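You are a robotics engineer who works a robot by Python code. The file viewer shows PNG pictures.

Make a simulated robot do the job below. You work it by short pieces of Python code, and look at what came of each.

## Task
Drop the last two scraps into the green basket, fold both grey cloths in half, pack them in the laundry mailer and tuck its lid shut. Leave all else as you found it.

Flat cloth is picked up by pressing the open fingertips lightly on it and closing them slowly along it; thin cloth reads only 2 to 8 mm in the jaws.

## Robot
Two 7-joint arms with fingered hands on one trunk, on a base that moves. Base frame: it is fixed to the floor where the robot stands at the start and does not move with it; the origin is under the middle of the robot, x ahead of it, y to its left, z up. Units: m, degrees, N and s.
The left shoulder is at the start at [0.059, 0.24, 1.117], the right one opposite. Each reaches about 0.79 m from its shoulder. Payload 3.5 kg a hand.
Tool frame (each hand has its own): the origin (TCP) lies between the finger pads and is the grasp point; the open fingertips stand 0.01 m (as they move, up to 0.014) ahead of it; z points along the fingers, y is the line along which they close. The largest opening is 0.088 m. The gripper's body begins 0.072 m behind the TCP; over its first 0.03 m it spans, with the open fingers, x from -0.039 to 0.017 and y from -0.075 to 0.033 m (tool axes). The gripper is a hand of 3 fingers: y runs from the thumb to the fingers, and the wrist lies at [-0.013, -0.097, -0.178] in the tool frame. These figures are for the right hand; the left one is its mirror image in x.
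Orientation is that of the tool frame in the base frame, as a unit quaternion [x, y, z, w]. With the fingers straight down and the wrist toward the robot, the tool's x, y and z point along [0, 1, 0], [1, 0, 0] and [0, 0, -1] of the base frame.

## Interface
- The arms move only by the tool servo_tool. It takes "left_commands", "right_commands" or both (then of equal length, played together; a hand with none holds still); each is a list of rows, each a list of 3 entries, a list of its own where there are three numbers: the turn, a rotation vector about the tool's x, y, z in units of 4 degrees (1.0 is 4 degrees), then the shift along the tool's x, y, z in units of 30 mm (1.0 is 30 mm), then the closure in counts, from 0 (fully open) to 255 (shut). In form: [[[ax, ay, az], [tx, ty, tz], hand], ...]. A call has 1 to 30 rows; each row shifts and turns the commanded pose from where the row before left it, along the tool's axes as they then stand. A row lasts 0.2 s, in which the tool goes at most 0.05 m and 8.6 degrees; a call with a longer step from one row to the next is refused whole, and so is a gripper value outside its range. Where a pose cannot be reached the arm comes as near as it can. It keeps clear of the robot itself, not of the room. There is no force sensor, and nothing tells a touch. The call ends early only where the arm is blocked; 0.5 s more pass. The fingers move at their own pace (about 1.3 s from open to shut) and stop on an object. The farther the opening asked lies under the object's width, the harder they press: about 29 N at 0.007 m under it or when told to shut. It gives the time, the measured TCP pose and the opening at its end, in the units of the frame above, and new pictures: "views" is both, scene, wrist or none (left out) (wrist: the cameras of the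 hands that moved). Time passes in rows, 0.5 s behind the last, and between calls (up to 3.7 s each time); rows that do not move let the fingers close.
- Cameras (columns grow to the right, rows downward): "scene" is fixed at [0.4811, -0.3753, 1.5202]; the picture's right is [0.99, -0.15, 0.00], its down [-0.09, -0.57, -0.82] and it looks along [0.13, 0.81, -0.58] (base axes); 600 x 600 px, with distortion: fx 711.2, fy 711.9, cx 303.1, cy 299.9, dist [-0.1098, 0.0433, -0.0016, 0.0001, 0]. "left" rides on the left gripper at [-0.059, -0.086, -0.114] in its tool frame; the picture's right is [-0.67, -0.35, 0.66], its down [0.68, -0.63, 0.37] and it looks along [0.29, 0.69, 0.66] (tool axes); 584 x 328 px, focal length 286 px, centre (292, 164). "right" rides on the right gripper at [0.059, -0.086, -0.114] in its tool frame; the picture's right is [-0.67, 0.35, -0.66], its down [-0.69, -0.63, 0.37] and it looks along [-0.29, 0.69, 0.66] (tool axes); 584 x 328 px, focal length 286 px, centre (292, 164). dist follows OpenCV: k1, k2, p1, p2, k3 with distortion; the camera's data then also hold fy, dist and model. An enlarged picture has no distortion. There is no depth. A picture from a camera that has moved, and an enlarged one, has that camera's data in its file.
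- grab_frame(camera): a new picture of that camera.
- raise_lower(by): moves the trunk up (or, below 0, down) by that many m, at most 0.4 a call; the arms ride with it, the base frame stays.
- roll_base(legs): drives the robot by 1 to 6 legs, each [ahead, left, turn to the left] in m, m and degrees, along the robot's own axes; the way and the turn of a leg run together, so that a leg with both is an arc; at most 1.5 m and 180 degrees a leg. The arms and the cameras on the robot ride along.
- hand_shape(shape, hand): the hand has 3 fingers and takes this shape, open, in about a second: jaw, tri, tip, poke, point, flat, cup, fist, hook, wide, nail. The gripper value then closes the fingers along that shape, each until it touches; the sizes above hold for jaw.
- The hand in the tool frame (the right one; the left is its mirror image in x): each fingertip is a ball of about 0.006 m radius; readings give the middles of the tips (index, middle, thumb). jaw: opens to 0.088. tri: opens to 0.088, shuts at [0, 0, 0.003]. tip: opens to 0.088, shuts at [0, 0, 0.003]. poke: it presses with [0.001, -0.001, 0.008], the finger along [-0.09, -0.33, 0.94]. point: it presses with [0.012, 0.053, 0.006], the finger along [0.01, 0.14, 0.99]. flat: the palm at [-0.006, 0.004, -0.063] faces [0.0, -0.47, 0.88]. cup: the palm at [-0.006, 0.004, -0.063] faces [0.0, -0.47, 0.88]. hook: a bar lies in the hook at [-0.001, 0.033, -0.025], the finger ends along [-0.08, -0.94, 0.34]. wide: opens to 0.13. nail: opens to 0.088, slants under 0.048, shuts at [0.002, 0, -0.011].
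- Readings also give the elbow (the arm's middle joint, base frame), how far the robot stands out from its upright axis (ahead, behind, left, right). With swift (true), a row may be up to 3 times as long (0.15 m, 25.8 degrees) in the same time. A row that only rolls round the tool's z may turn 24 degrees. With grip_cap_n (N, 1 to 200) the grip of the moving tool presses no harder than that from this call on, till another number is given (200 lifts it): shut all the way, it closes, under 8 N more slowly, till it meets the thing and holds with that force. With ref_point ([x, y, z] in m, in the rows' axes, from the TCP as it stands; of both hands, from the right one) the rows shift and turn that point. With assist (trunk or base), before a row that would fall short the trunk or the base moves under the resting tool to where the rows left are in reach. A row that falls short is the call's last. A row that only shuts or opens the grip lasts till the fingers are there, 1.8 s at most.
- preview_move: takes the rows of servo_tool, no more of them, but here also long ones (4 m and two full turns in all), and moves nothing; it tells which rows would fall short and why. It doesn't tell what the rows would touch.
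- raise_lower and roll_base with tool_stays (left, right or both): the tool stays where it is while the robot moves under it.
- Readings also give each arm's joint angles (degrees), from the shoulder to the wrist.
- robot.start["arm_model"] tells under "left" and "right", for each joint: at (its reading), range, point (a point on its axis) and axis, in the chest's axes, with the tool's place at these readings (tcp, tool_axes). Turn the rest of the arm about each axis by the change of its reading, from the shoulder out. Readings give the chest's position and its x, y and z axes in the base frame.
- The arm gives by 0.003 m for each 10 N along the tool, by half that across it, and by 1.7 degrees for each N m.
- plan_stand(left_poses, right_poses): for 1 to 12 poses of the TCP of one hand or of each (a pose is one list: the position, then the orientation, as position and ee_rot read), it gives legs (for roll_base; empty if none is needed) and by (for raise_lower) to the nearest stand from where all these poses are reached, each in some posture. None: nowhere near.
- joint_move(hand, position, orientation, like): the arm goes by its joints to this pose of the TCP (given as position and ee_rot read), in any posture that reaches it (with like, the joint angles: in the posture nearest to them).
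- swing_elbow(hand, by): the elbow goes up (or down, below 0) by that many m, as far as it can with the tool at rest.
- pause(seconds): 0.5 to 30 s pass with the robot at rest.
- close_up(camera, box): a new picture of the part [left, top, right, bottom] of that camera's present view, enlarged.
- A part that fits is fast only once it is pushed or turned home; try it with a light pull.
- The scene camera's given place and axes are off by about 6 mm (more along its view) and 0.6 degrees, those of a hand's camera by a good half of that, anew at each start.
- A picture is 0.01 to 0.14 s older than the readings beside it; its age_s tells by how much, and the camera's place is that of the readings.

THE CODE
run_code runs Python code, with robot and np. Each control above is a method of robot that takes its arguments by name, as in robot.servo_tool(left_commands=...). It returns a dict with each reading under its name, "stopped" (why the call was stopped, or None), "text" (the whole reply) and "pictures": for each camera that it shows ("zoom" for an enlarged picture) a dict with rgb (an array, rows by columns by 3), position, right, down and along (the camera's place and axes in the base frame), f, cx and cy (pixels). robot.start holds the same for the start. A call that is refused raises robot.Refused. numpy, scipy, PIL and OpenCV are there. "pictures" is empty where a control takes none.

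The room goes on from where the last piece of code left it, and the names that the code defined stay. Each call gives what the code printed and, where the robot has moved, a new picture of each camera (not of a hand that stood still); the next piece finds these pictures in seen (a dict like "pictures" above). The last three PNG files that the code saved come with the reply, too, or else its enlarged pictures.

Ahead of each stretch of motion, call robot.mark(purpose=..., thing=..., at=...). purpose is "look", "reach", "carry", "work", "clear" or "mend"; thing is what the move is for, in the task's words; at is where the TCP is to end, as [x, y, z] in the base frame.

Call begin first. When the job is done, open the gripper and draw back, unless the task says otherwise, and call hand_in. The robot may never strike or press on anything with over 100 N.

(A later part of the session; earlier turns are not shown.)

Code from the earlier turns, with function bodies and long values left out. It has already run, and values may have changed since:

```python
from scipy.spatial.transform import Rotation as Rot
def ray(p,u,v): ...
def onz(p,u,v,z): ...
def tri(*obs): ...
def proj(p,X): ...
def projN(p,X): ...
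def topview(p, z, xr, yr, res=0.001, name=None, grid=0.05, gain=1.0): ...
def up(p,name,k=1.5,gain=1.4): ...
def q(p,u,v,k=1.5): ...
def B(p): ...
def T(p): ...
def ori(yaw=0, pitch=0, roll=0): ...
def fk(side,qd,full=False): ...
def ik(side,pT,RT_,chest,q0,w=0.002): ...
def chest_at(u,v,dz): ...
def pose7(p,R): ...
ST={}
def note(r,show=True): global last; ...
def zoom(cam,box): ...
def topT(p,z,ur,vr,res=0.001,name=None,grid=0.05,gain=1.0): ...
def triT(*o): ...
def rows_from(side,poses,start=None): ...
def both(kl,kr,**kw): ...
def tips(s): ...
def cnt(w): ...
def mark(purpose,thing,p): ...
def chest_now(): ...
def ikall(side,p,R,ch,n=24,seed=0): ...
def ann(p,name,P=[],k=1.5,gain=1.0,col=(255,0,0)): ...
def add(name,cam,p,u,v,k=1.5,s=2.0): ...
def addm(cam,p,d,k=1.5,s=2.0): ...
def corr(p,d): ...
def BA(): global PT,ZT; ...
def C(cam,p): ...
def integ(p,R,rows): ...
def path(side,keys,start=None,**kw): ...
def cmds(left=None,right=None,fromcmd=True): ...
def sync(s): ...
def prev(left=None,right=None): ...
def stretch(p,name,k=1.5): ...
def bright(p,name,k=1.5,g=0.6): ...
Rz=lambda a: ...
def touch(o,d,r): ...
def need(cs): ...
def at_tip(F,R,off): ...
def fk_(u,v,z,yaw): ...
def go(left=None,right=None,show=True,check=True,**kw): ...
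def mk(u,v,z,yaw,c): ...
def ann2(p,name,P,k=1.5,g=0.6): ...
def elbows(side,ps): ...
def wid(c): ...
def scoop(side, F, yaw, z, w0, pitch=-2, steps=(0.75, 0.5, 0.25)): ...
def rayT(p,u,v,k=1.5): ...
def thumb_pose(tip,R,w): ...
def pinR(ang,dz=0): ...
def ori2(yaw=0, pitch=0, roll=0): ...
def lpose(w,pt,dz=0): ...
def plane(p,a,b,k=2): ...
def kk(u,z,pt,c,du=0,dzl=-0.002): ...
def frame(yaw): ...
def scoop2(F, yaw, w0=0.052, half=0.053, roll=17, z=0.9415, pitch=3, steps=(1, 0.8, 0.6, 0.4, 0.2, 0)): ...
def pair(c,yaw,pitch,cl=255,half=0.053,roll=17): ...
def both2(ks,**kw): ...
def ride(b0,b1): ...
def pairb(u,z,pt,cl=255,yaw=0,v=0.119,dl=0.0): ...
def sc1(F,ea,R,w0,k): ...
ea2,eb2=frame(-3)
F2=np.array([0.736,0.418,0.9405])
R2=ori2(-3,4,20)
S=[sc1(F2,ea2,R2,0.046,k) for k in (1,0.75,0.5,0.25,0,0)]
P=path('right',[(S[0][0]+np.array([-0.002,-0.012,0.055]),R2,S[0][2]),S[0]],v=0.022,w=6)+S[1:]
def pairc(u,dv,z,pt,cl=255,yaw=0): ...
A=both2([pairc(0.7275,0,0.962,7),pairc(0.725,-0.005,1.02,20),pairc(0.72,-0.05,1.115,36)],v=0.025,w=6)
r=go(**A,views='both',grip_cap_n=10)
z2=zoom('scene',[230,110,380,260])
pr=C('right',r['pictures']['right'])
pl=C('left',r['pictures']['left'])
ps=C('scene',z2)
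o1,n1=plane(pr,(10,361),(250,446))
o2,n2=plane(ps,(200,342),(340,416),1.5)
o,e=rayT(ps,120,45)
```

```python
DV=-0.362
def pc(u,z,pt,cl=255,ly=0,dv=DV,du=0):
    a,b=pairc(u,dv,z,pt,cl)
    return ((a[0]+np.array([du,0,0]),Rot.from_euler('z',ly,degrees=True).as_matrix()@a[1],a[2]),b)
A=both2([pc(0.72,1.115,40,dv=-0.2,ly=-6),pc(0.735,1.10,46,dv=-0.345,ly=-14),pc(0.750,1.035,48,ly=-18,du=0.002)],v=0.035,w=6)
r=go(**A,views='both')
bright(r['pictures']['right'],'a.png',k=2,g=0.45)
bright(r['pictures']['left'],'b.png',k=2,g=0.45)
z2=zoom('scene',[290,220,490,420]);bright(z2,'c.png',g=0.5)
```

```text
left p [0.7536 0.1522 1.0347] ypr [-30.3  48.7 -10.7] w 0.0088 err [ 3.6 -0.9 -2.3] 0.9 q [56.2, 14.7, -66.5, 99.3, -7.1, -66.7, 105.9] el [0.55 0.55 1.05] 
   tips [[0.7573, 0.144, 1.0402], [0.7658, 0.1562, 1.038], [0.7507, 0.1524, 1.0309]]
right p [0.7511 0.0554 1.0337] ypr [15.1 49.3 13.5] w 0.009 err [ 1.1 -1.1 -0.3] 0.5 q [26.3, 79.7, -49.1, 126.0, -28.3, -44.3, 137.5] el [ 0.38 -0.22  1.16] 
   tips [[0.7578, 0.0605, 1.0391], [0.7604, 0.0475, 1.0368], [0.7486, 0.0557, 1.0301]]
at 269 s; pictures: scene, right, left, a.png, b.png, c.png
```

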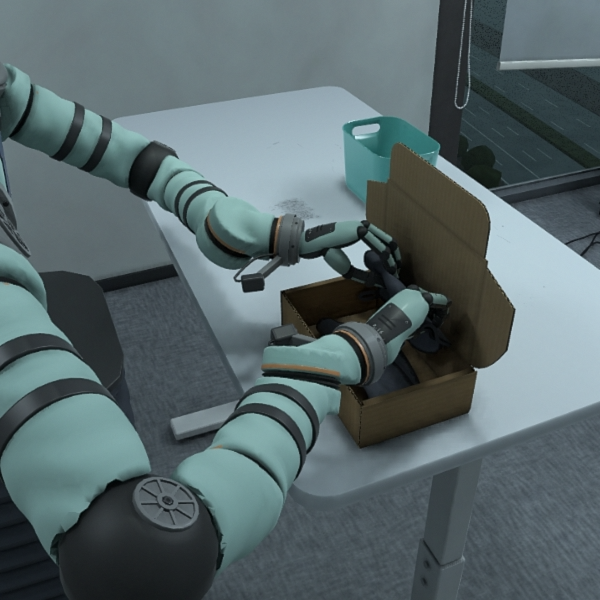

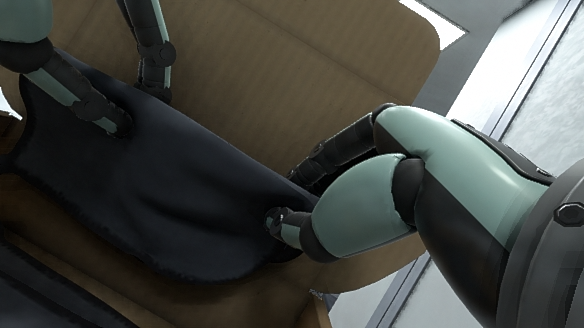

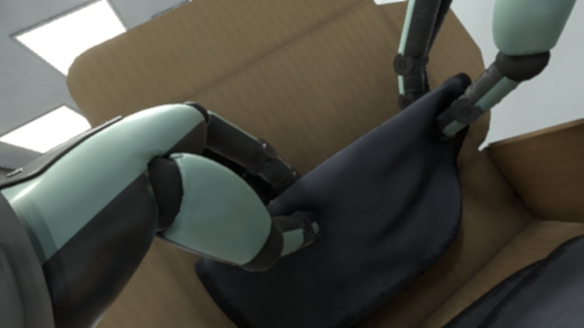

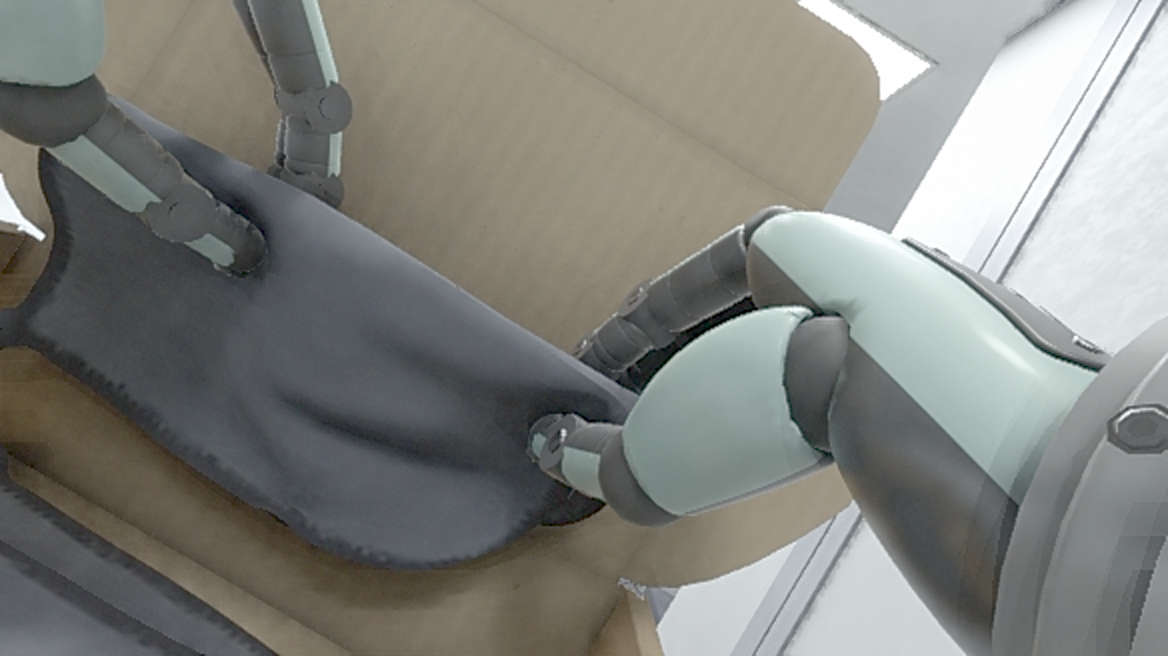

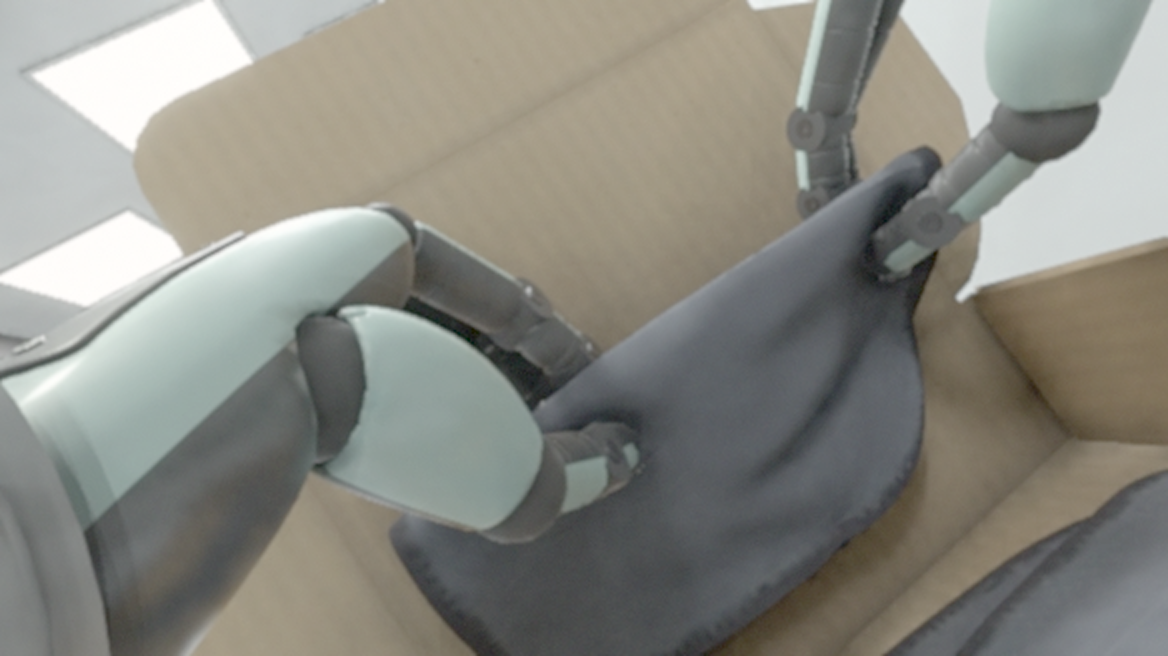

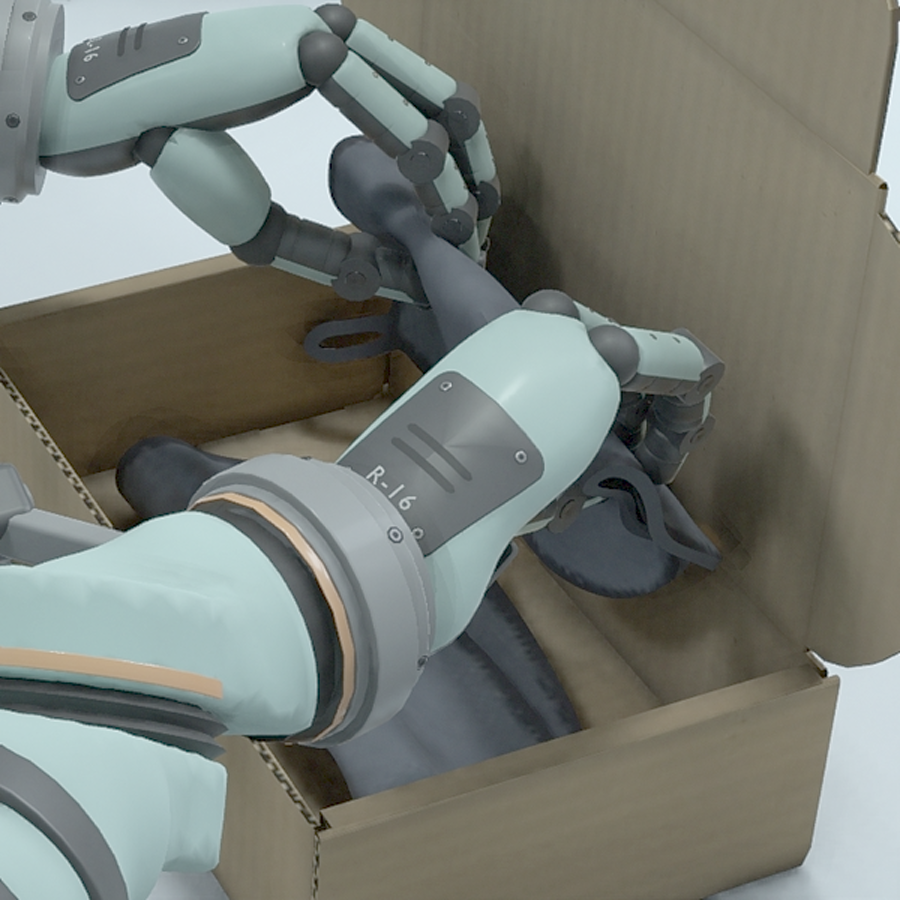

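```python
pr=C('right',r['pictures']['right']);pl=C('left',r['pictures']['left']);ps=C('scene',z2)
print('corner',triT(q(pr,22,325,2),q(ps,393,332)))
print('notch',triT(q(pr,272,512,2),q(pl,815,572,2)))
print('rcorner',triT(q(pr,430,570,2),q(pl,910,478,2),q(ps,622,598)))
o,e=rayT(ps,305,343);print('tip',[(o+e*(v-o[1])/e[1]).round(3).tolist() for v in (0.20,0.21,0.22,0.23)])
o,e=rayT(ps,718,563);print('top right',[(o+e*(v-o[1])/e[1]).round(3).tolist() for v in (0.035,0.045,0.055)])
o1,n1=plane(pr,(60,365),(230,488));o2,n2=plane(pl,(700,652),(800,582))
for v in (0.12,0.14,0.17,0.19):
    M=np.array([n1[[0,2]],n2[[0,2]]]);b=np.array([n1@o1-n1[1]*v,n2@o2-n2[1]*v]);print(v,np.linalg.solve(M,b).round(3))
z=zoom('scene',[340,270,420,330]);bright(z,'c.png',g=0.4)
```

```text
corner (array([0.7736, 0.2057, 0.974 ]), [0.0005, 0.0005])
notch (array([0.7796, 0.1164, 0.9598]), [0.0, 0.0])
rcorner (array([0.7744, 0.0709, 0.9686]), [0.0062, 0.005, 0.0027])
tip [[0.74, 0.2, 0.983], [0.746, 0.21, 0.976], [0.751, 0.22, 0.968], [0.756, 0.23, 0.96]]
top right [[0.775, 0.035, 1.01], [0.782, 0.045, 1.0], [0.79, 0.055, 0.99]]
0.12 [0.731 0.985]
0.14 [0.732 0.987]
0.17 [0.735 0.989]
0.19 [0.736 0.99 ]
at 269 s; pictures: c.png
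```

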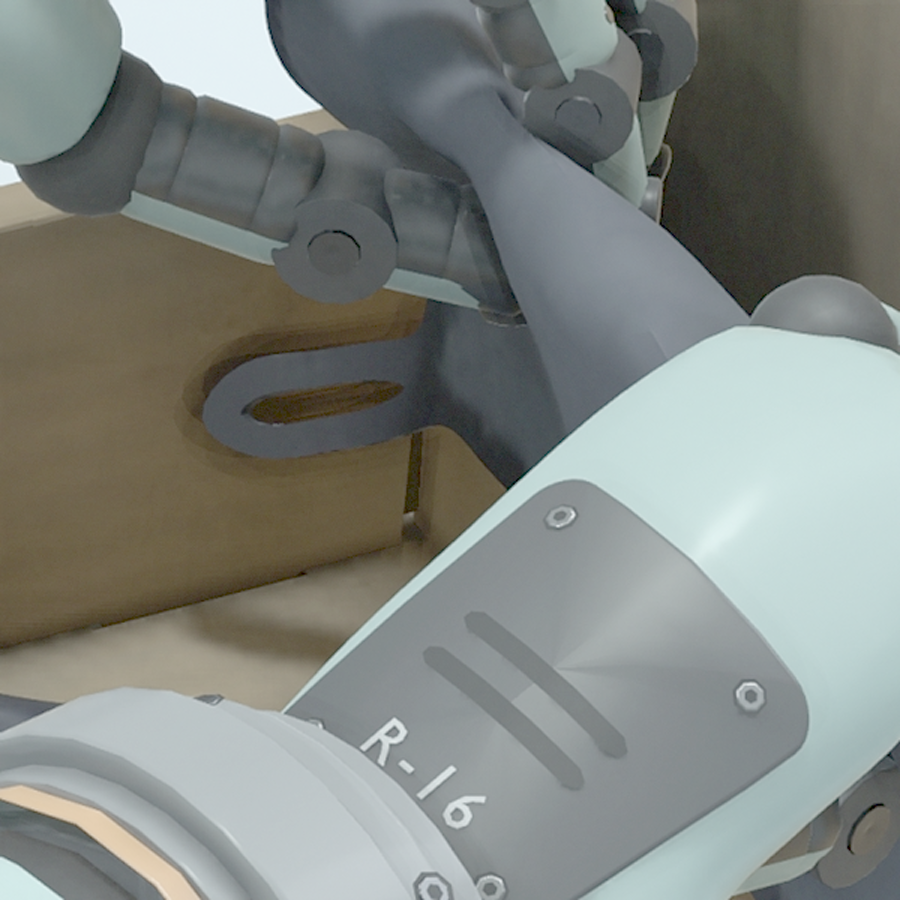

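```python
mark('carry','grey cloth',(0.709,0.105,0.965))
A=both2([pc(0.741,1.019,45,ly=-18,du=0.001,dv=-0.363),pc(0.727,1.003,36,ly=-17,dv=-0.364),pc(0.714,0.986,23,ly=-14,dv=-0.364)],v=0.011,w=5)
r=go(**A,views='both')
bright(r['pictures']['right'],'a.png',k=2,g=0.45)
bright(r['pictures']['left'],'b.png',k=2,g=0.45)
z2=zoom('scene',[290,240,480,430]);bright(z2,'c.png',g=0.45)
```

```text
left p [0.716  0.1494 0.9852] ypr [-20.6  23.6 -15.4] w 0.0072 err [ 4.  -1.7 -2.8] 0.4 q [53.1, 8.0, -60.3, 99.4, 22.5, -84.5, 99.4] el [0.54 0.52 1.04] 
   tips [[0.7208, 0.1419, 0.9859], [0.7267, 0.1558, 0.9842], [0.7104, 0.1503, 0.9817]]
right p [0.7155 0.0529 0.9865] ypr [ 8.2 24.1 18.6] w 0.0086 err [ 1.5 -1.6  1.5] 0.4 q [38.9, 87.2, -61.4, 129.4, 8.5, -39.1, 119.9] el [ 0.39 -0.22  1.21] 
   tips [[0.7238, 0.0581, 0.9886], [0.7241, 0.0452, 0.9841], [0.71, 0.0548, 0.9838]]
at 271 s; pictures: scene, right, left, a.png, b.png, c.png
```

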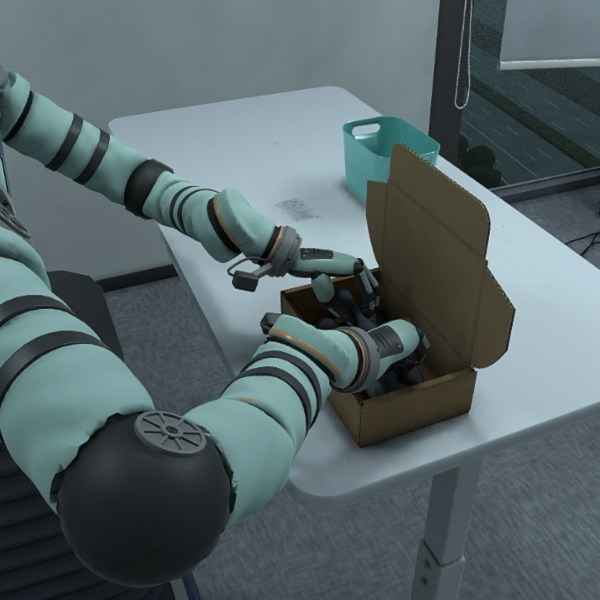

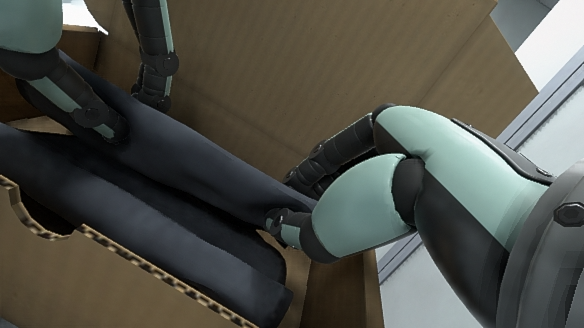

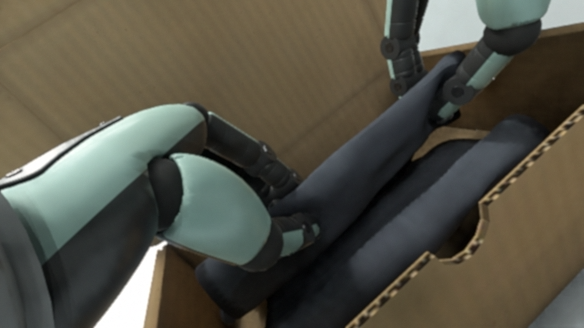

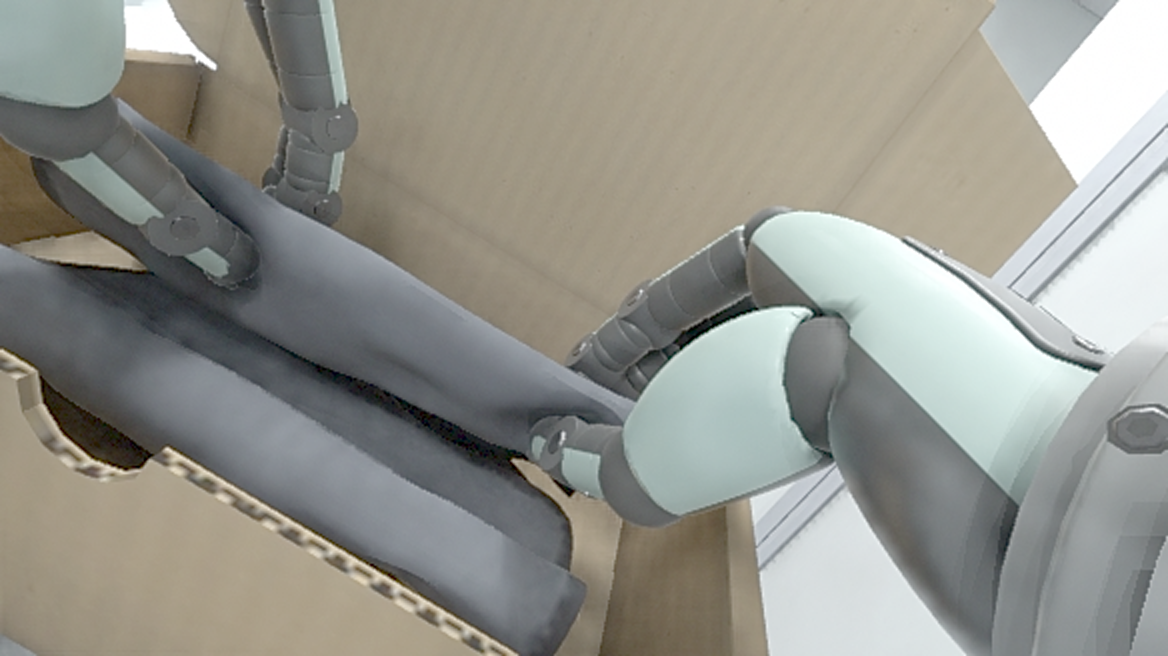

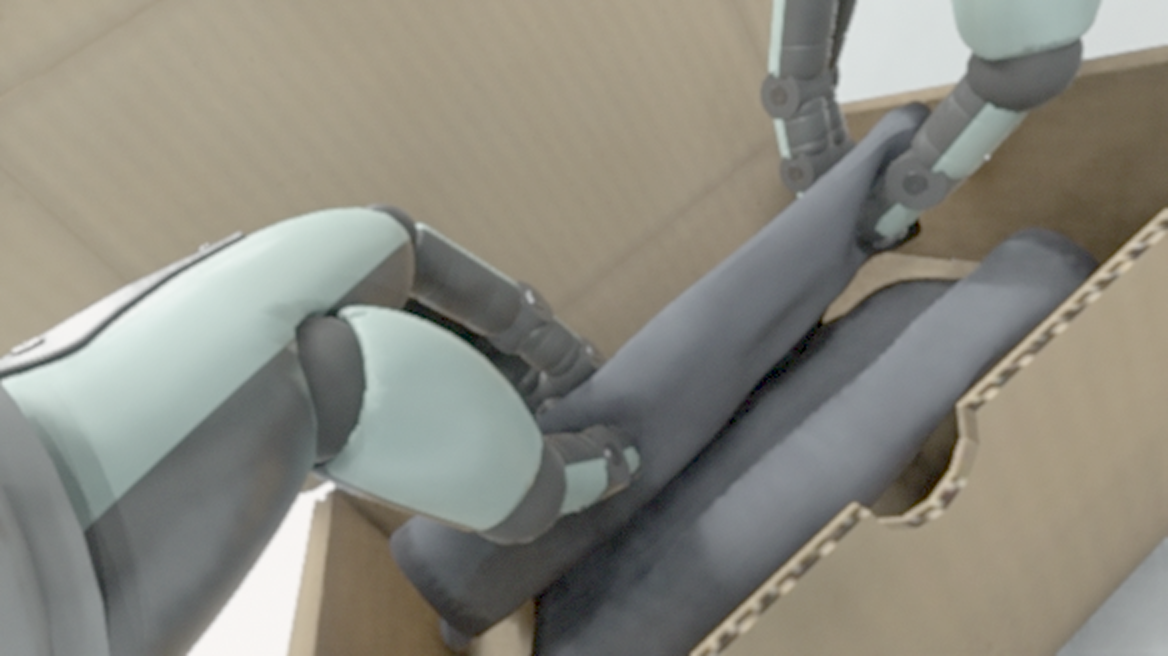

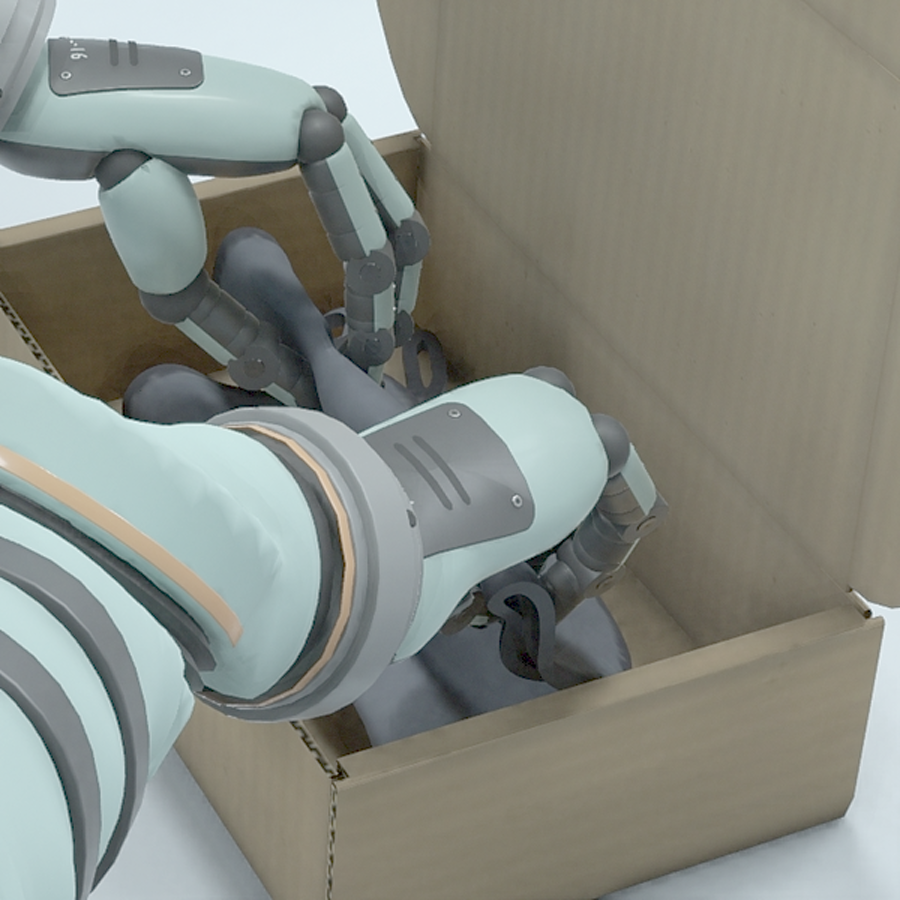

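```python
A=both2([pc(0.711,0.968,10,ly=-10,dv=-0.363)],v=0.010,w=5)
for k in [pc(0.710,0.968,5,cnt(.016),ly=-9),pc(0.708,0.969,0,cnt(.028),ly=-8),pc(0.706,0.970,-3,cnt(.040),ly=-7)]:
    A['left'].append(k[0]);A['right'].append(k[1])
r=go(**A)
mark('clear','grey cloth',(0.70,0.105,1.06))
ks=[pc(0.703,0.975,-4,cnt(.048),ly=-6),pc(0.701,0.986,-4,cnt(.052),ly=-5),pc(0.700,1.005,-2,cnt(.054),ly=-4),pc(0.70,1.035,2,cnt(.054),ly=-2),pc(0.70,1.055,5,cnt(.054),dv=-0.355)]
r=go(left=[k[0] for k in ks],right=[k[1] for k in ks],views='both')
pr=C('right',r['pictures']['right']);pl=C('left',r['pictures']['left'])
bright(pr,'a.png',k=2,g=0.45);bright(pl,'b.png',k=2,g=0.45)
z2=zoom('scene',[290,240,480,430]);bright(z2,'c.png',g=0.45)
```

```text
left p [0.7076 0.1503 0.97  ] ypr [ -5.8  -3.4 -16.4] w 0.0333 err [ 3.6 -2.8 -2. ] 0.7 q [59.2, 2.2, -51.9, 88.5, 53.7, -103.0, 106.1] el [0.55 0.49 1.06] 
   tips [[0.7325, 0.1406, 0.9658], [0.7335, 0.1546, 0.9629], [0.6815, 0.1521, 0.9695]]
right p [0.7056 0.0537 0.9686] ypr [-1.2 -3.2 20.2] w 0.0357 err [-0.4 -2.8 -0.4] 0.2 q [67.7, 86.6, -83.8, 122.1, 64.0, -38.6, 88.4] el [ 0.43 -0.2   1.26] 
   tips [[0.7305, 0.0595, 0.9658], [0.7299, 0.0461, 0.9618], [0.6795, 0.0547, 0.9678]]
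left p [0.7021 0.1575 1.0535] ypr [ -1.4   5.3 -16.5] w 0.0569 err [ 4.1 -2.6 -3.5] 0.5 q [71.3, 6.6, -55.5, 98.4, 63.4, -118.8, 129.1] el [0.58 0.49 1.12] 
   tips [[0.7357, 0.1514, 1.0541], [0.7352, 0.165, 1.0507], [0.6675, 0.1575, 1.0468]]
right p [0.6996 0.0627 1.054 ] ypr [ 2.2  5.1 20.1] w 0.0533 err [-0.4 -0.8  0. ] 0.5 q [74.1, 95.2, -79.4, 132.0, 65.4, -42.5, 92.5] el [ 0.4  -0.21  1.3 ] 
   tips [[0.7322, 0.0688, 1.0539], [0.7325, 0.0551, 1.0516], [0.6656, 0.0637, 1.0494]]
at 275 s; pictures: scene, right, left, a.png, b.png, c.png
```

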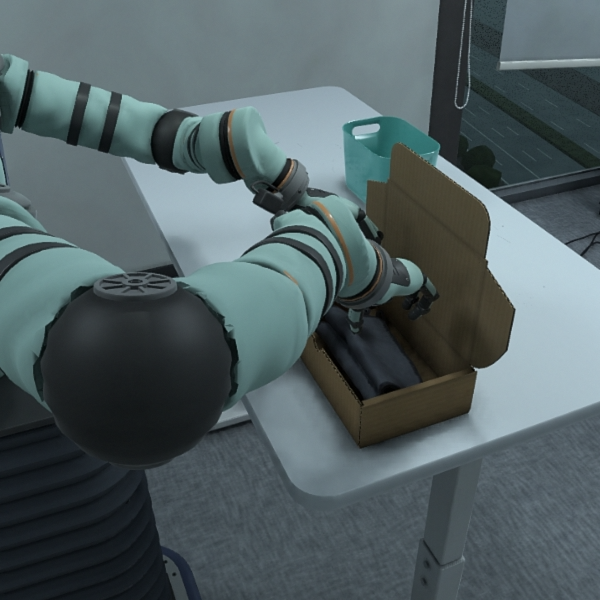

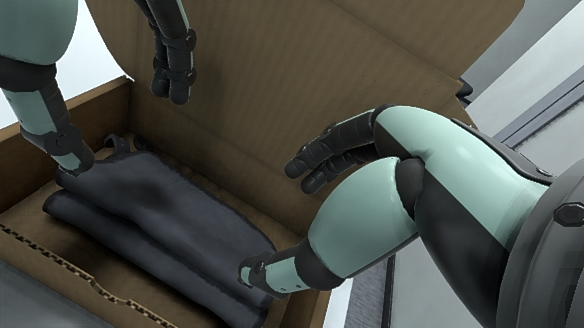

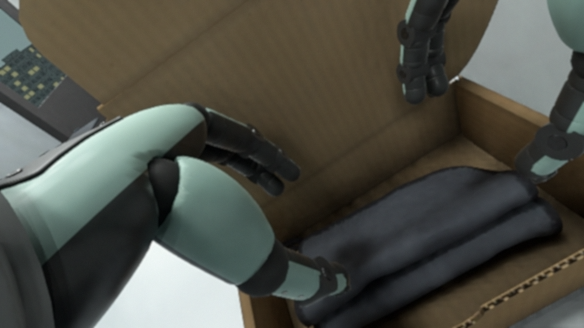

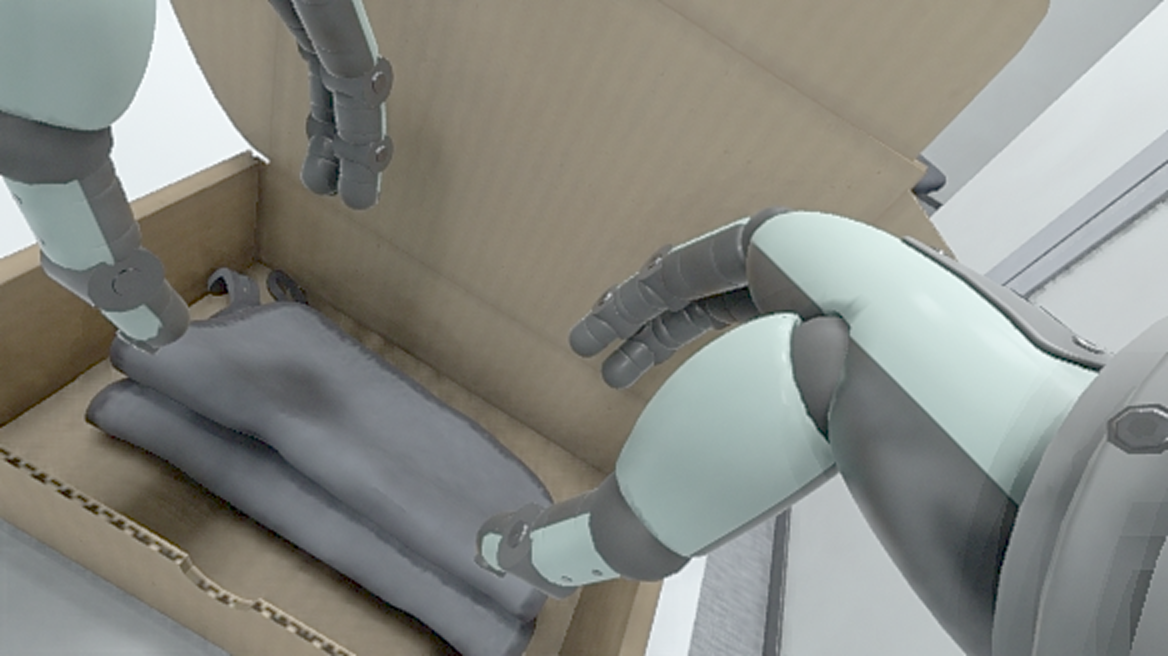

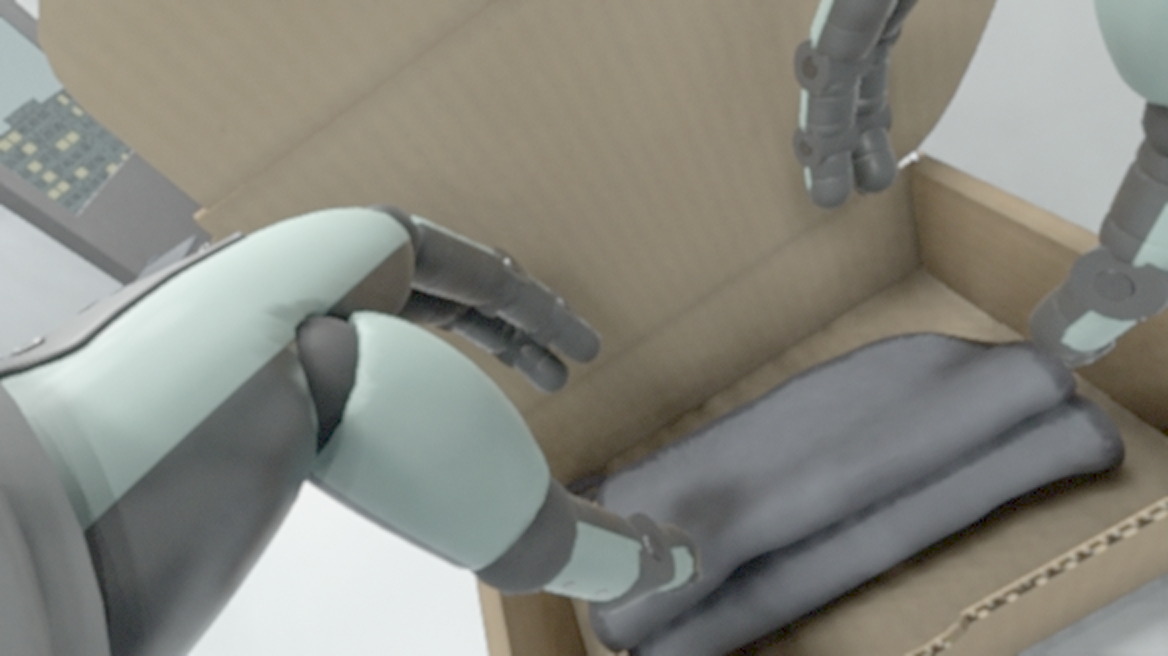

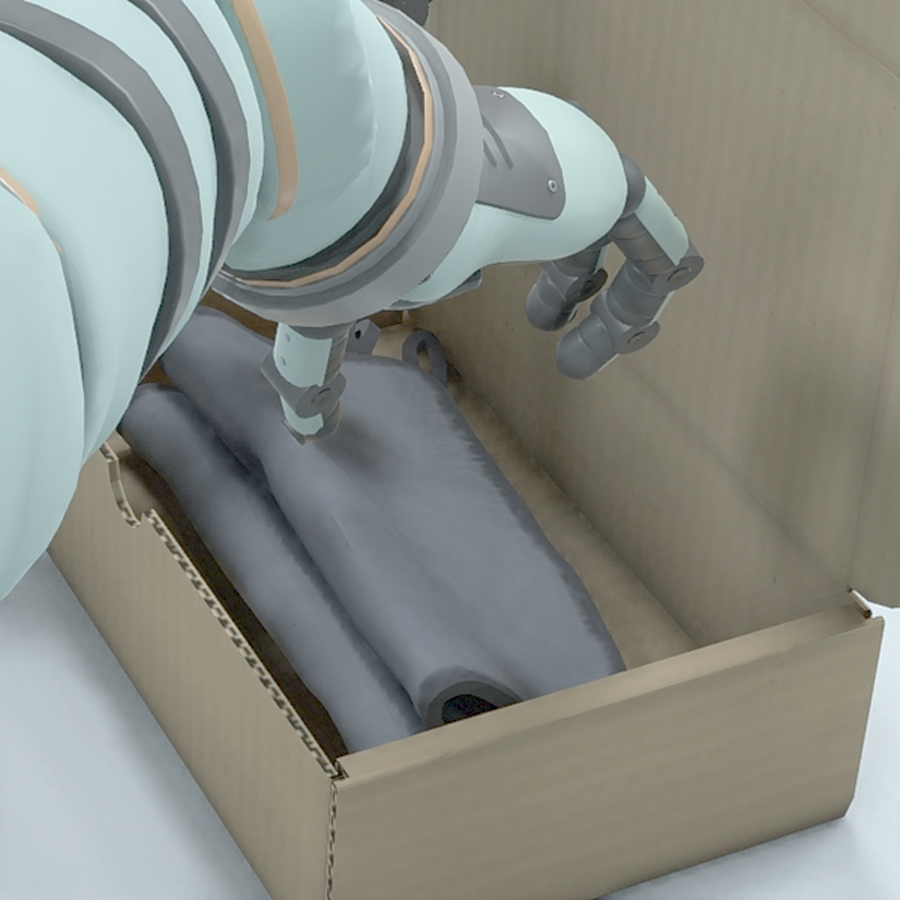

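```python
topT(pr,0.945,(0.63,0.81),(-0.01,0.25),0.0003,'a.png',0.02,2.4)
z=zoom('right',[40,110,180,220]);zr=C('right',z);bright(zr,'b.png',g=0.4)
z=zoom('scene',[340,295,400,335]);zs=C('scene',z);bright(zs,'c.png',g=0.4)
ps=C('scene',z2)
print('crease right top',triT(q(pl,1030,345,2),q(ps,462,668)))
print('crease left',triT(q(pr,112,350,2),q(pl,595,622,2)),triT(q(pr,112,350,2),q(ps,168,345)))
print('top corner',triT(q(pr,292,303,2),q(ps,432,372)))
```

```text
crease right top (array([0.6972, 0.0364, 0.9824]), [0.0014, 0.0014])
crease left (array([0.6947, 0.2043, 0.9747]), [0.0036, 0.0036]) (array([0.6979, 0.2122, 0.9603]), [0.0006, 0.0006])
top corner (array([0.7755, 0.1972, 0.9361]), [0.0019, 0.0019])
at 275 s; pictures: a.png, b.png, c.png
```

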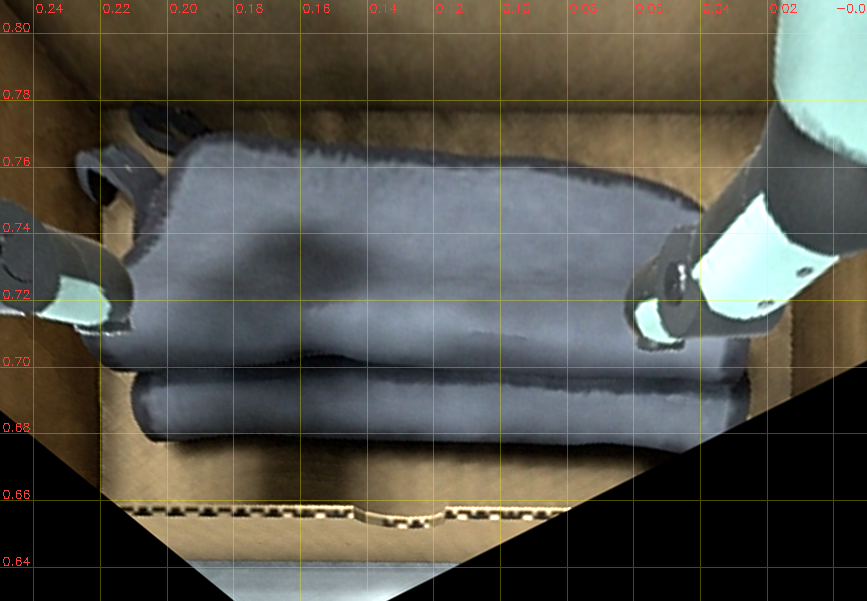

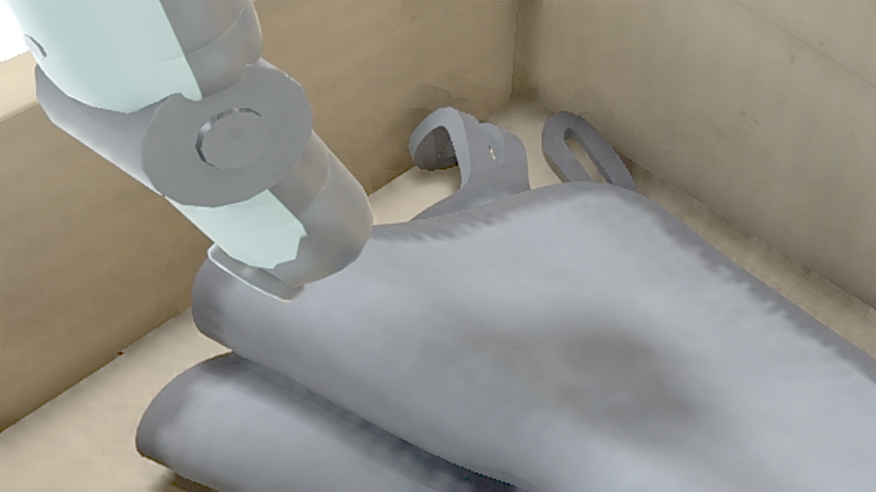

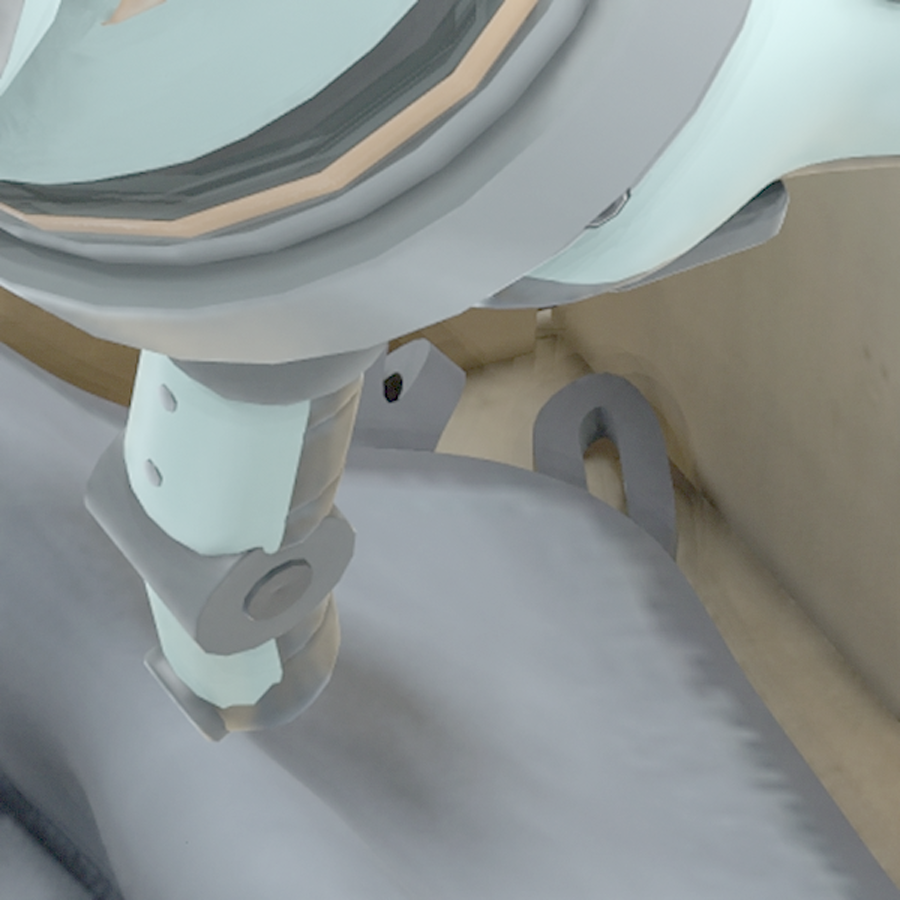

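```python
def toolc(side,X): return ST[side]['R'].T@(np.array(X)-ST[side]['p'])
def on_toolx(side,p,u,v,k,x):
    o,e=rayT(p,u,v,k);o=toolc(side,o);e=ST[side]['R'].T@e;return (o+e*(x-o[0])/e[0]).round(4)
print('w',ST['right']['w'],ST['right']['tips'])
for nm,(u,v),x in [('mMCP',(628,185),-0.015),('mPIP',(680,272),-0.019),('mDIP',(640,338),-0.017),('mtip',(578,358),-0.009),('thIP',(318,397),-0.007),('thtip',(315,422),0)]:
    print(nm,on_toolx('right',ps,u,v,1.5,x))
for nm,a,b in [('iPIP',(805,68),(655,262)),('iDIP',(803,150),(610,303)),('itip',(828,185),(590,338)),('thIP',(1112,285),(518,535)),('thtip',(1060,330),(497,535))]:
    X,e=triT(q(pl,*a,2),q(pr,*b,2));print(nm,toolc('right',X).round(4),e)
for nm,(u,v),x in [('iMCP',(772,232),0.011),('thK',(640,525),0.0),('thBase',(820,370),0.0),('thBulge',(720,440),0.0),('palm',(900,330),0.012)]:
    print(nm,on_toolx('right',pr,u,v,2,x))
z=zoom('scene',[350,130,530,390]);zs=C('scene',z);bright(zs,'a.png',g=0.6)
```

```text
w 0.0533 [[ 0.0045  0.0326  0.0047]
 [-0.0091  0.0326  0.0021]
 [ 0.0005 -0.0342  0.0021]]
mMCP [-0.015   0.0253 -0.0778]
mPIP [-0.019   0.0452 -0.0395]
mDIP [-0.017   0.0423 -0.0113]
mtip [-0.009   0.0332  0.0034]
thIP [-0.007  -0.0378 -0.018 ]
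thtip [ 0.     -0.0319  0.0065]
iPIP [ 0.0131  0.0395 -0.0292] [0.0002, 0.0002]
iDIP [ 0.0079  0.0424 -0.0046] [0.0001, 0.0001]
itip [0.0045 0.0337 0.0035] [0.0, 0.0]
thIP [ 0.0067 -0.0397 -0.0152] [0.0002, 0.0002]
thtip [ 0.0026 -0.0347  0.0018] [0.0, 0.0]
iMCP [ 0.011   0.0233 -0.0669]
thK [ 0.     -0.0372 -0.0418]
thBase [ 0.     -0.0123 -0.0738]
thBulge [ 0.     -0.0221 -0.0555]
palm [ 0.012  -0.0254 -0.0925]
at 275 s; pictures: a.png
```

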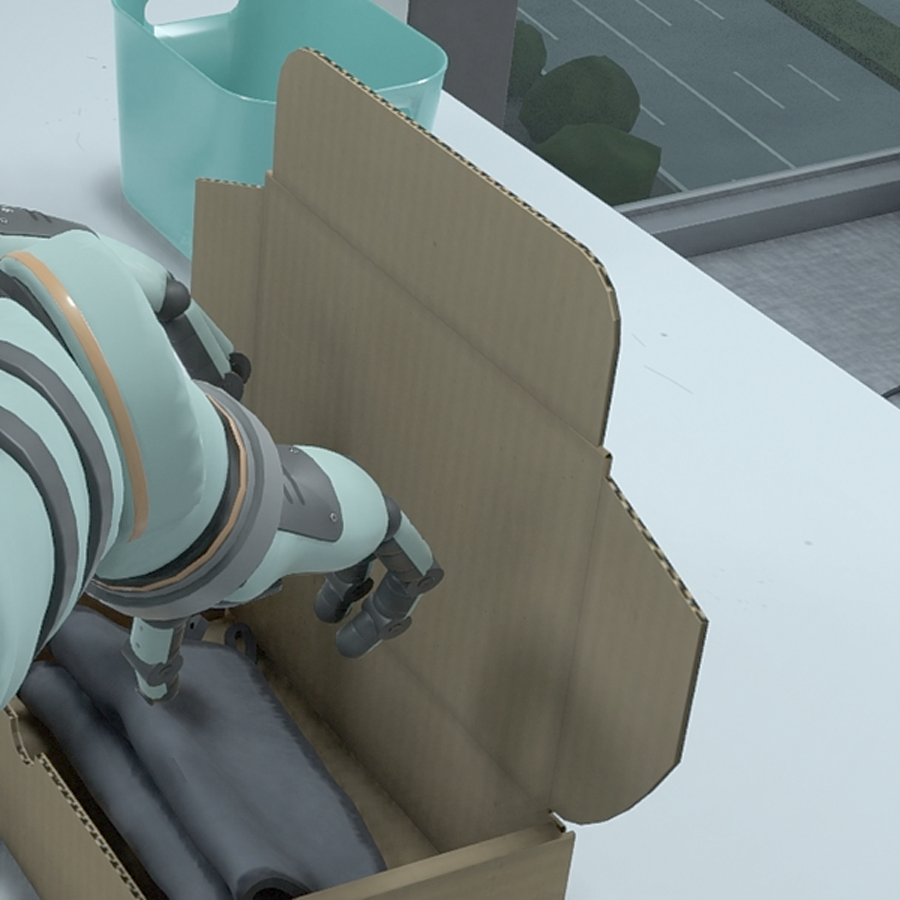

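```python
XR,e=triT(q(pr,917,160,2),q(zs,605,452));print('R corner',XR,e)
XL,e=triT(q(pl,196,213,2),q(zs,267,174));print('L corner',XL,e)
def onu(p,a,b,k,u):
    o,e=rayT(p,a,b,k);return (o+e*(u-o[0])/e[0]).round(4)
for nm,(a,b) in [('Rwing root top',(607,477)),('Rwing tip top',(703,622)),('Rwing tip low',(677,762)),('Rwing curve',(630,808)),('Rwing curve2',(590,823)),('Rwing root low',(553,812)),('Rcrease mid',(580,640)),('tuck R base',(602,445)),('tuck R',(616,320)),('tuck top R',(575,245)),('tuck top L',(310,52)),('tuck L',(280,90)),('Lwing tip top',(197,181)),('Lwing root top',(265,187))]:
    print(nm,onu(zs,a,b,1.5,0.788))
print('Rwing via left cam',[onu(pl,a,b,2,0.788).tolist() for a,b in [(995,0),(965,90),(915,152)]])
print('Lwing via right cam',[onu(pr,a,b,2,0.788).tolist() for a,b in [(170,0),(205,80),(255,150)]])
```

```text
R corner [0.7887 0.014  1.1335] [0.0002, 0.0002]
L corner [0.7888 0.2246 1.1333] [0.0002, 0.0002]
Rwing root top [0.788  0.0103 1.1265]
Rwing tip top [ 0.788  -0.0415  1.1068]
Rwing tip low [ 0.788  -0.0422  1.0552]
Rwing curve [ 0.788  -0.0258  1.0244]
Rwing curve2 [ 0.788  -0.0087  1.0049]
Rwing root low [0.788  0.0101 0.995 ]
Rcrease mid [0.788  0.0105 1.0655]
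tuck R base [0.788  0.0149 1.1352]
tuck R [0.788  0.0175 1.1765]
tuck top R [0.788  0.0412 1.1898]
tuck top L [0.788  0.1991 1.1905]
tuck L [0.788  0.2177 1.1691]
Lwing tip top [0.788  0.2764 1.1083]
Lwing root top [0.788  0.224  1.1286]
Rwing via left cam [[0.788, -0.0363, 1.0357], [0.788, -0.023, 1.0073], [0.788, 0.0008, 0.9939]]
Lwing via right cam [[0.788, 0.2718, 1.0411], [0.788, 0.257, 1.0161], [0.788, 0.2325, 0.997]]
at 275 s; pictures: none, as the robot has not moved
```

```python
def hand_pts(side,w):
    ch={'idx':[((0.008,0.024,-0.069),0.009),((0.007,0.027+0.26*w,-0.032),0.0075),((0.005,0.017+0.47*w,-0.007),0.007),((0.0048,0.006+w/2,0.0035),0.006)],
        'mid':[((-0.015,0.024,-0.072),0.009),((-0.012,0.029+0.28*w,-0.036),0.0075),((-0.010,0.017+0.47*w,-0.010),0.007),((-0.009,0.006+w/2,0.003),0.006)],
        'thb':[((0,-0.02,-0.074),0.012),((0,-0.027-0.2*w,-0.042),0.011),((0,-0.017-0.41*w,-0.016),0.007),((0,-0.007-w/2,0.003),0.006)],
        'pal':[((-0.009,0.015,-0.078),0.014),((-0.009,-0.04,-0.095),0.016)],'pal2':[((0.005,0.015,-0.078),0.014),((0.0,-0.04,-0.095),0.016)],
        'fla':[((-0.011,-0.058,-0.104),0.033),((-0.013,-0.097,-0.178),0.048)],'cam':[((0.059,-0.086,-0.114),0.022),((0.064,-0.098,-0.125),0.022)]}
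    out={}
    for k,c in ch.items():
        L=[]
        for (a,ra),(b,rb) in zip(c[:-1],c[1:]):
            for s in np.linspace(0,1,6): L.append(np.r_[np.array(a)*(1-s)+np.array(b)*s,ra*(1-s)+rb*s])
        L=np.array(L)
        if side=='left': L[:,0]*=-1
        out[k]=L
    return out
HG=np.array([0.7887,0,0.9955]);LL=0.138;VL,VR=0.2265,0.012
WING=np.array([(0,0),(0.02,0.0095),(0.037,0.029),(0.053,0.06),(0.053,0.1115),(0,0.131)])
TUCK=np.array([(0.015,0),(0.015,0.035),(0.022,0.05),(0.04,0.057),(0.199,0.057),(0.216,0.05),(0.223,0.035),(0.223,0)])
def polydist(P,poly):
    d=np.full(len(P),9.);ins=np.ones(len(P),bool);n=len(poly);sg=np.sign(np.cross(poly[1]-poly[0],poly[2]-poly[1]))
    for i in range(n):
        a,b=poly[i],poly[(i+1)%n];t=np.clip((P-a)@(b-a)/((b-a)@(b-a)),0,1);d=np.minimum(d,np.linalg.norm(P-a-t[:,None]*(b-a),axis=1))
        ins&=sg*((b-a)[0]*(P-a)[:,1]-(b-a)[1]*(P-a)[:,0])>=0
    return np.where(ins,0,d)
def plates(al=90,thl=0,thr=0,ph=0,off=(0,0,0)):
    # al: lid above closed; returns name -> origin, e1, e2, polygon
    a=np.radians(al);el=np.array([-np.cos(a),0,np.sin(a)]);ni=np.array([-np.sin(a),0,-np.cos(a)]);ev=np.array([0,1.,0]);H=HG+np.array(off)
    P={'lid':(H,ev,el,np.array([(VR,0),(VL,0),(VL,LL),(VR,LL)]))}
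    P['wl']=(H+ev*VL,ev*np.cos(np.radians(thl))+ni*np.sin(np.radians(thl)),el,WING)
    P['wr']=(H+ev*VR,-ev*np.cos(np.radians(thr))+ni*np.sin(np.radians(thr)),el,WING)
    P['tuck']=(H+el*LL,ev,el*np.cos(np.radians(ph))+ni*np.sin(np.radians(ph)),TUCK)
    o=np.array(off);ez=np.array([0,0,1.]);eu=np.array([1.,0,0])
    P['front']=(o+[0.6465,0,0.929],ev,ez,np.array([(0.003,0),(0.24,0),(0.24,0.0635),(0.003,0.0635)]))
    for nm,v in (('sl',0.2315),('sl2',0.2385),('sr',0.0095),('sr2',0.0035)): P[nm]=(o+[0.646,v,0.929],eu,ez,np.array([(0,0),(0.143,0),(0.143,0.0635),(0,0.0635)]))
    return P
def clear(side,p,R,w,PL,lim=0.006):
    out={}
    for k,L in hand_pts(side,w).items():
        X=L[:,:3]@R.T+p
        for nm,(o,e1,e2,poly) in PL.items():
            n=np.cross(e1,e2);D=X-o;d=np.hypot(polydist(np.c_[D@e1,D@e2],poly),D@n)-L[:,3]-0.0015
            i=d.argmin()
            if d[i]<lim: out[k+'%d-'%i+nm]=round(float(d[i])*1000,1)
    return out
import warnings;warnings.filterwarnings('ignore')
def wingpose(side,th,yaw,w,pitch=25,roll=8,rho=0.042,zt=1.088,gap=0.0075):
    sg=1 if side=='left' else -1;t=np.radians(th)
    x=rho*np.sin(t)-gap*np.cos(t);y=rho*np.cos(t)+gap*np.sin(t)
    tip=np.array([HG[0]-x,(VL if sg>0 else VR)+sg*y,zt]);R=ori(sg*yaw,pitch,sg*roll)
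    return tip-R@np.array([0,-0.007-w/2,0.003]),R,cnt(w)
from scipy.optimize import brentq
def fingergap(th,yaw,w,**kw):
    p,R,c=wingpose('left',th,yaw,w,**kw);d=9
    for k in ('mid','idx'):
        L=hand_pts('left',w)[k][-12:];X=L[:,:3]@R.T+p;x=HG[0]-X[:,0];y=X[:,1]-VL;t=np.radians(th)
        dl=x-L[:,3]-0.0015;dw=x*np.cos(t)-y*np.sin(t)-L[:,3]-0.0015
        d=min(d,np.where(y<0,dl,9).min(),np.where((x*np.sin(t)+y*np.cos(t)>0)&(X[:,2]<1.13),dw,9).min())
    return d
for th in (0,15,30,45,60,75,90,105,120):
    w=0.034
    ys=np.arange(-150,0,0.5);g=np.array([fingergap(th,y,w) for y in ys]);y=ys[np.argmax(g<0)-1]
    p,R,c=wingpose('left',th,y,w);print(th,y,p.round(3),clear('left',p,R,w,plates(90,th,th)))
```

```text
0 -119.0 [0.785 0.251 1.101] {'mid17-lid': 0.5, 'mid17-wl': 0.3, 'mid9-tuck': 2.5, 'thb17-wl': -0.0}
15 -104.0 [0.778 0.25  1.101] {'mid17-lid': 0.5, 'mid17-wl': 0.3, 'mid9-tuck': 1.7, 'thb17-wl': -0.0}
30 -89.0 [0.773 0.246 1.101] {'mid17-lid': 0.1, 'mid17-wl': 0.3, 'mid9-tuck': 0.8, 'thb17-wl': 0.0}
45 -76.5 [0.767 0.241 1.101] {'mid11-lid': 0.3, 'mid17-wl': 2.0, 'mid9-tuck': 1.3, 'thb17-wl': 0.0}
60 -65.0 [0.763 0.235 1.101] {'mid11-lid': 0.2, 'mid17-wl': 4.4, 'mid10-tuck': 1.5, 'thb17-wl': -0.0}
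75 -56.0 [0.76  0.227 1.101] {'mid11-lid': 0.3, 'mid10-tuck': 1.7, 'thb17-wl': 0.0}
90 -0.5 [0.767 0.232 1.101] {'idx8-lid': -8.0, 'idx17-wl': -6.7, 'idx8-tuck': -8.3, 'mid9-lid': 3.0, 'mid10-wl': 4.0, 'mid5-tuck': 5.1, 'thb13-wl': -2.3}
105 -0.5 [0.767 0.221 1.101] {'idx8-lid': -8.2, 'idx17-wl': 3.6, 'idx8-tuck': -8.8, 'mid9-lid': -6.5, 'mid15-wl': -5.6, 'mid7-tuck': -5.6, 'thb17-wl': -0.0}
120 -0.5 [0.769 0.21  1.101] {'idx8-lid': -6.3, 'idx5-tuck': -8.2, 'mid17-lid': -5.0, 'mid17-wl': 1.3, 'mid5-tuck': -8.9, 'thb17-wl': -0.0}
at 275 s; pictures: none, as the robot has not moved
```

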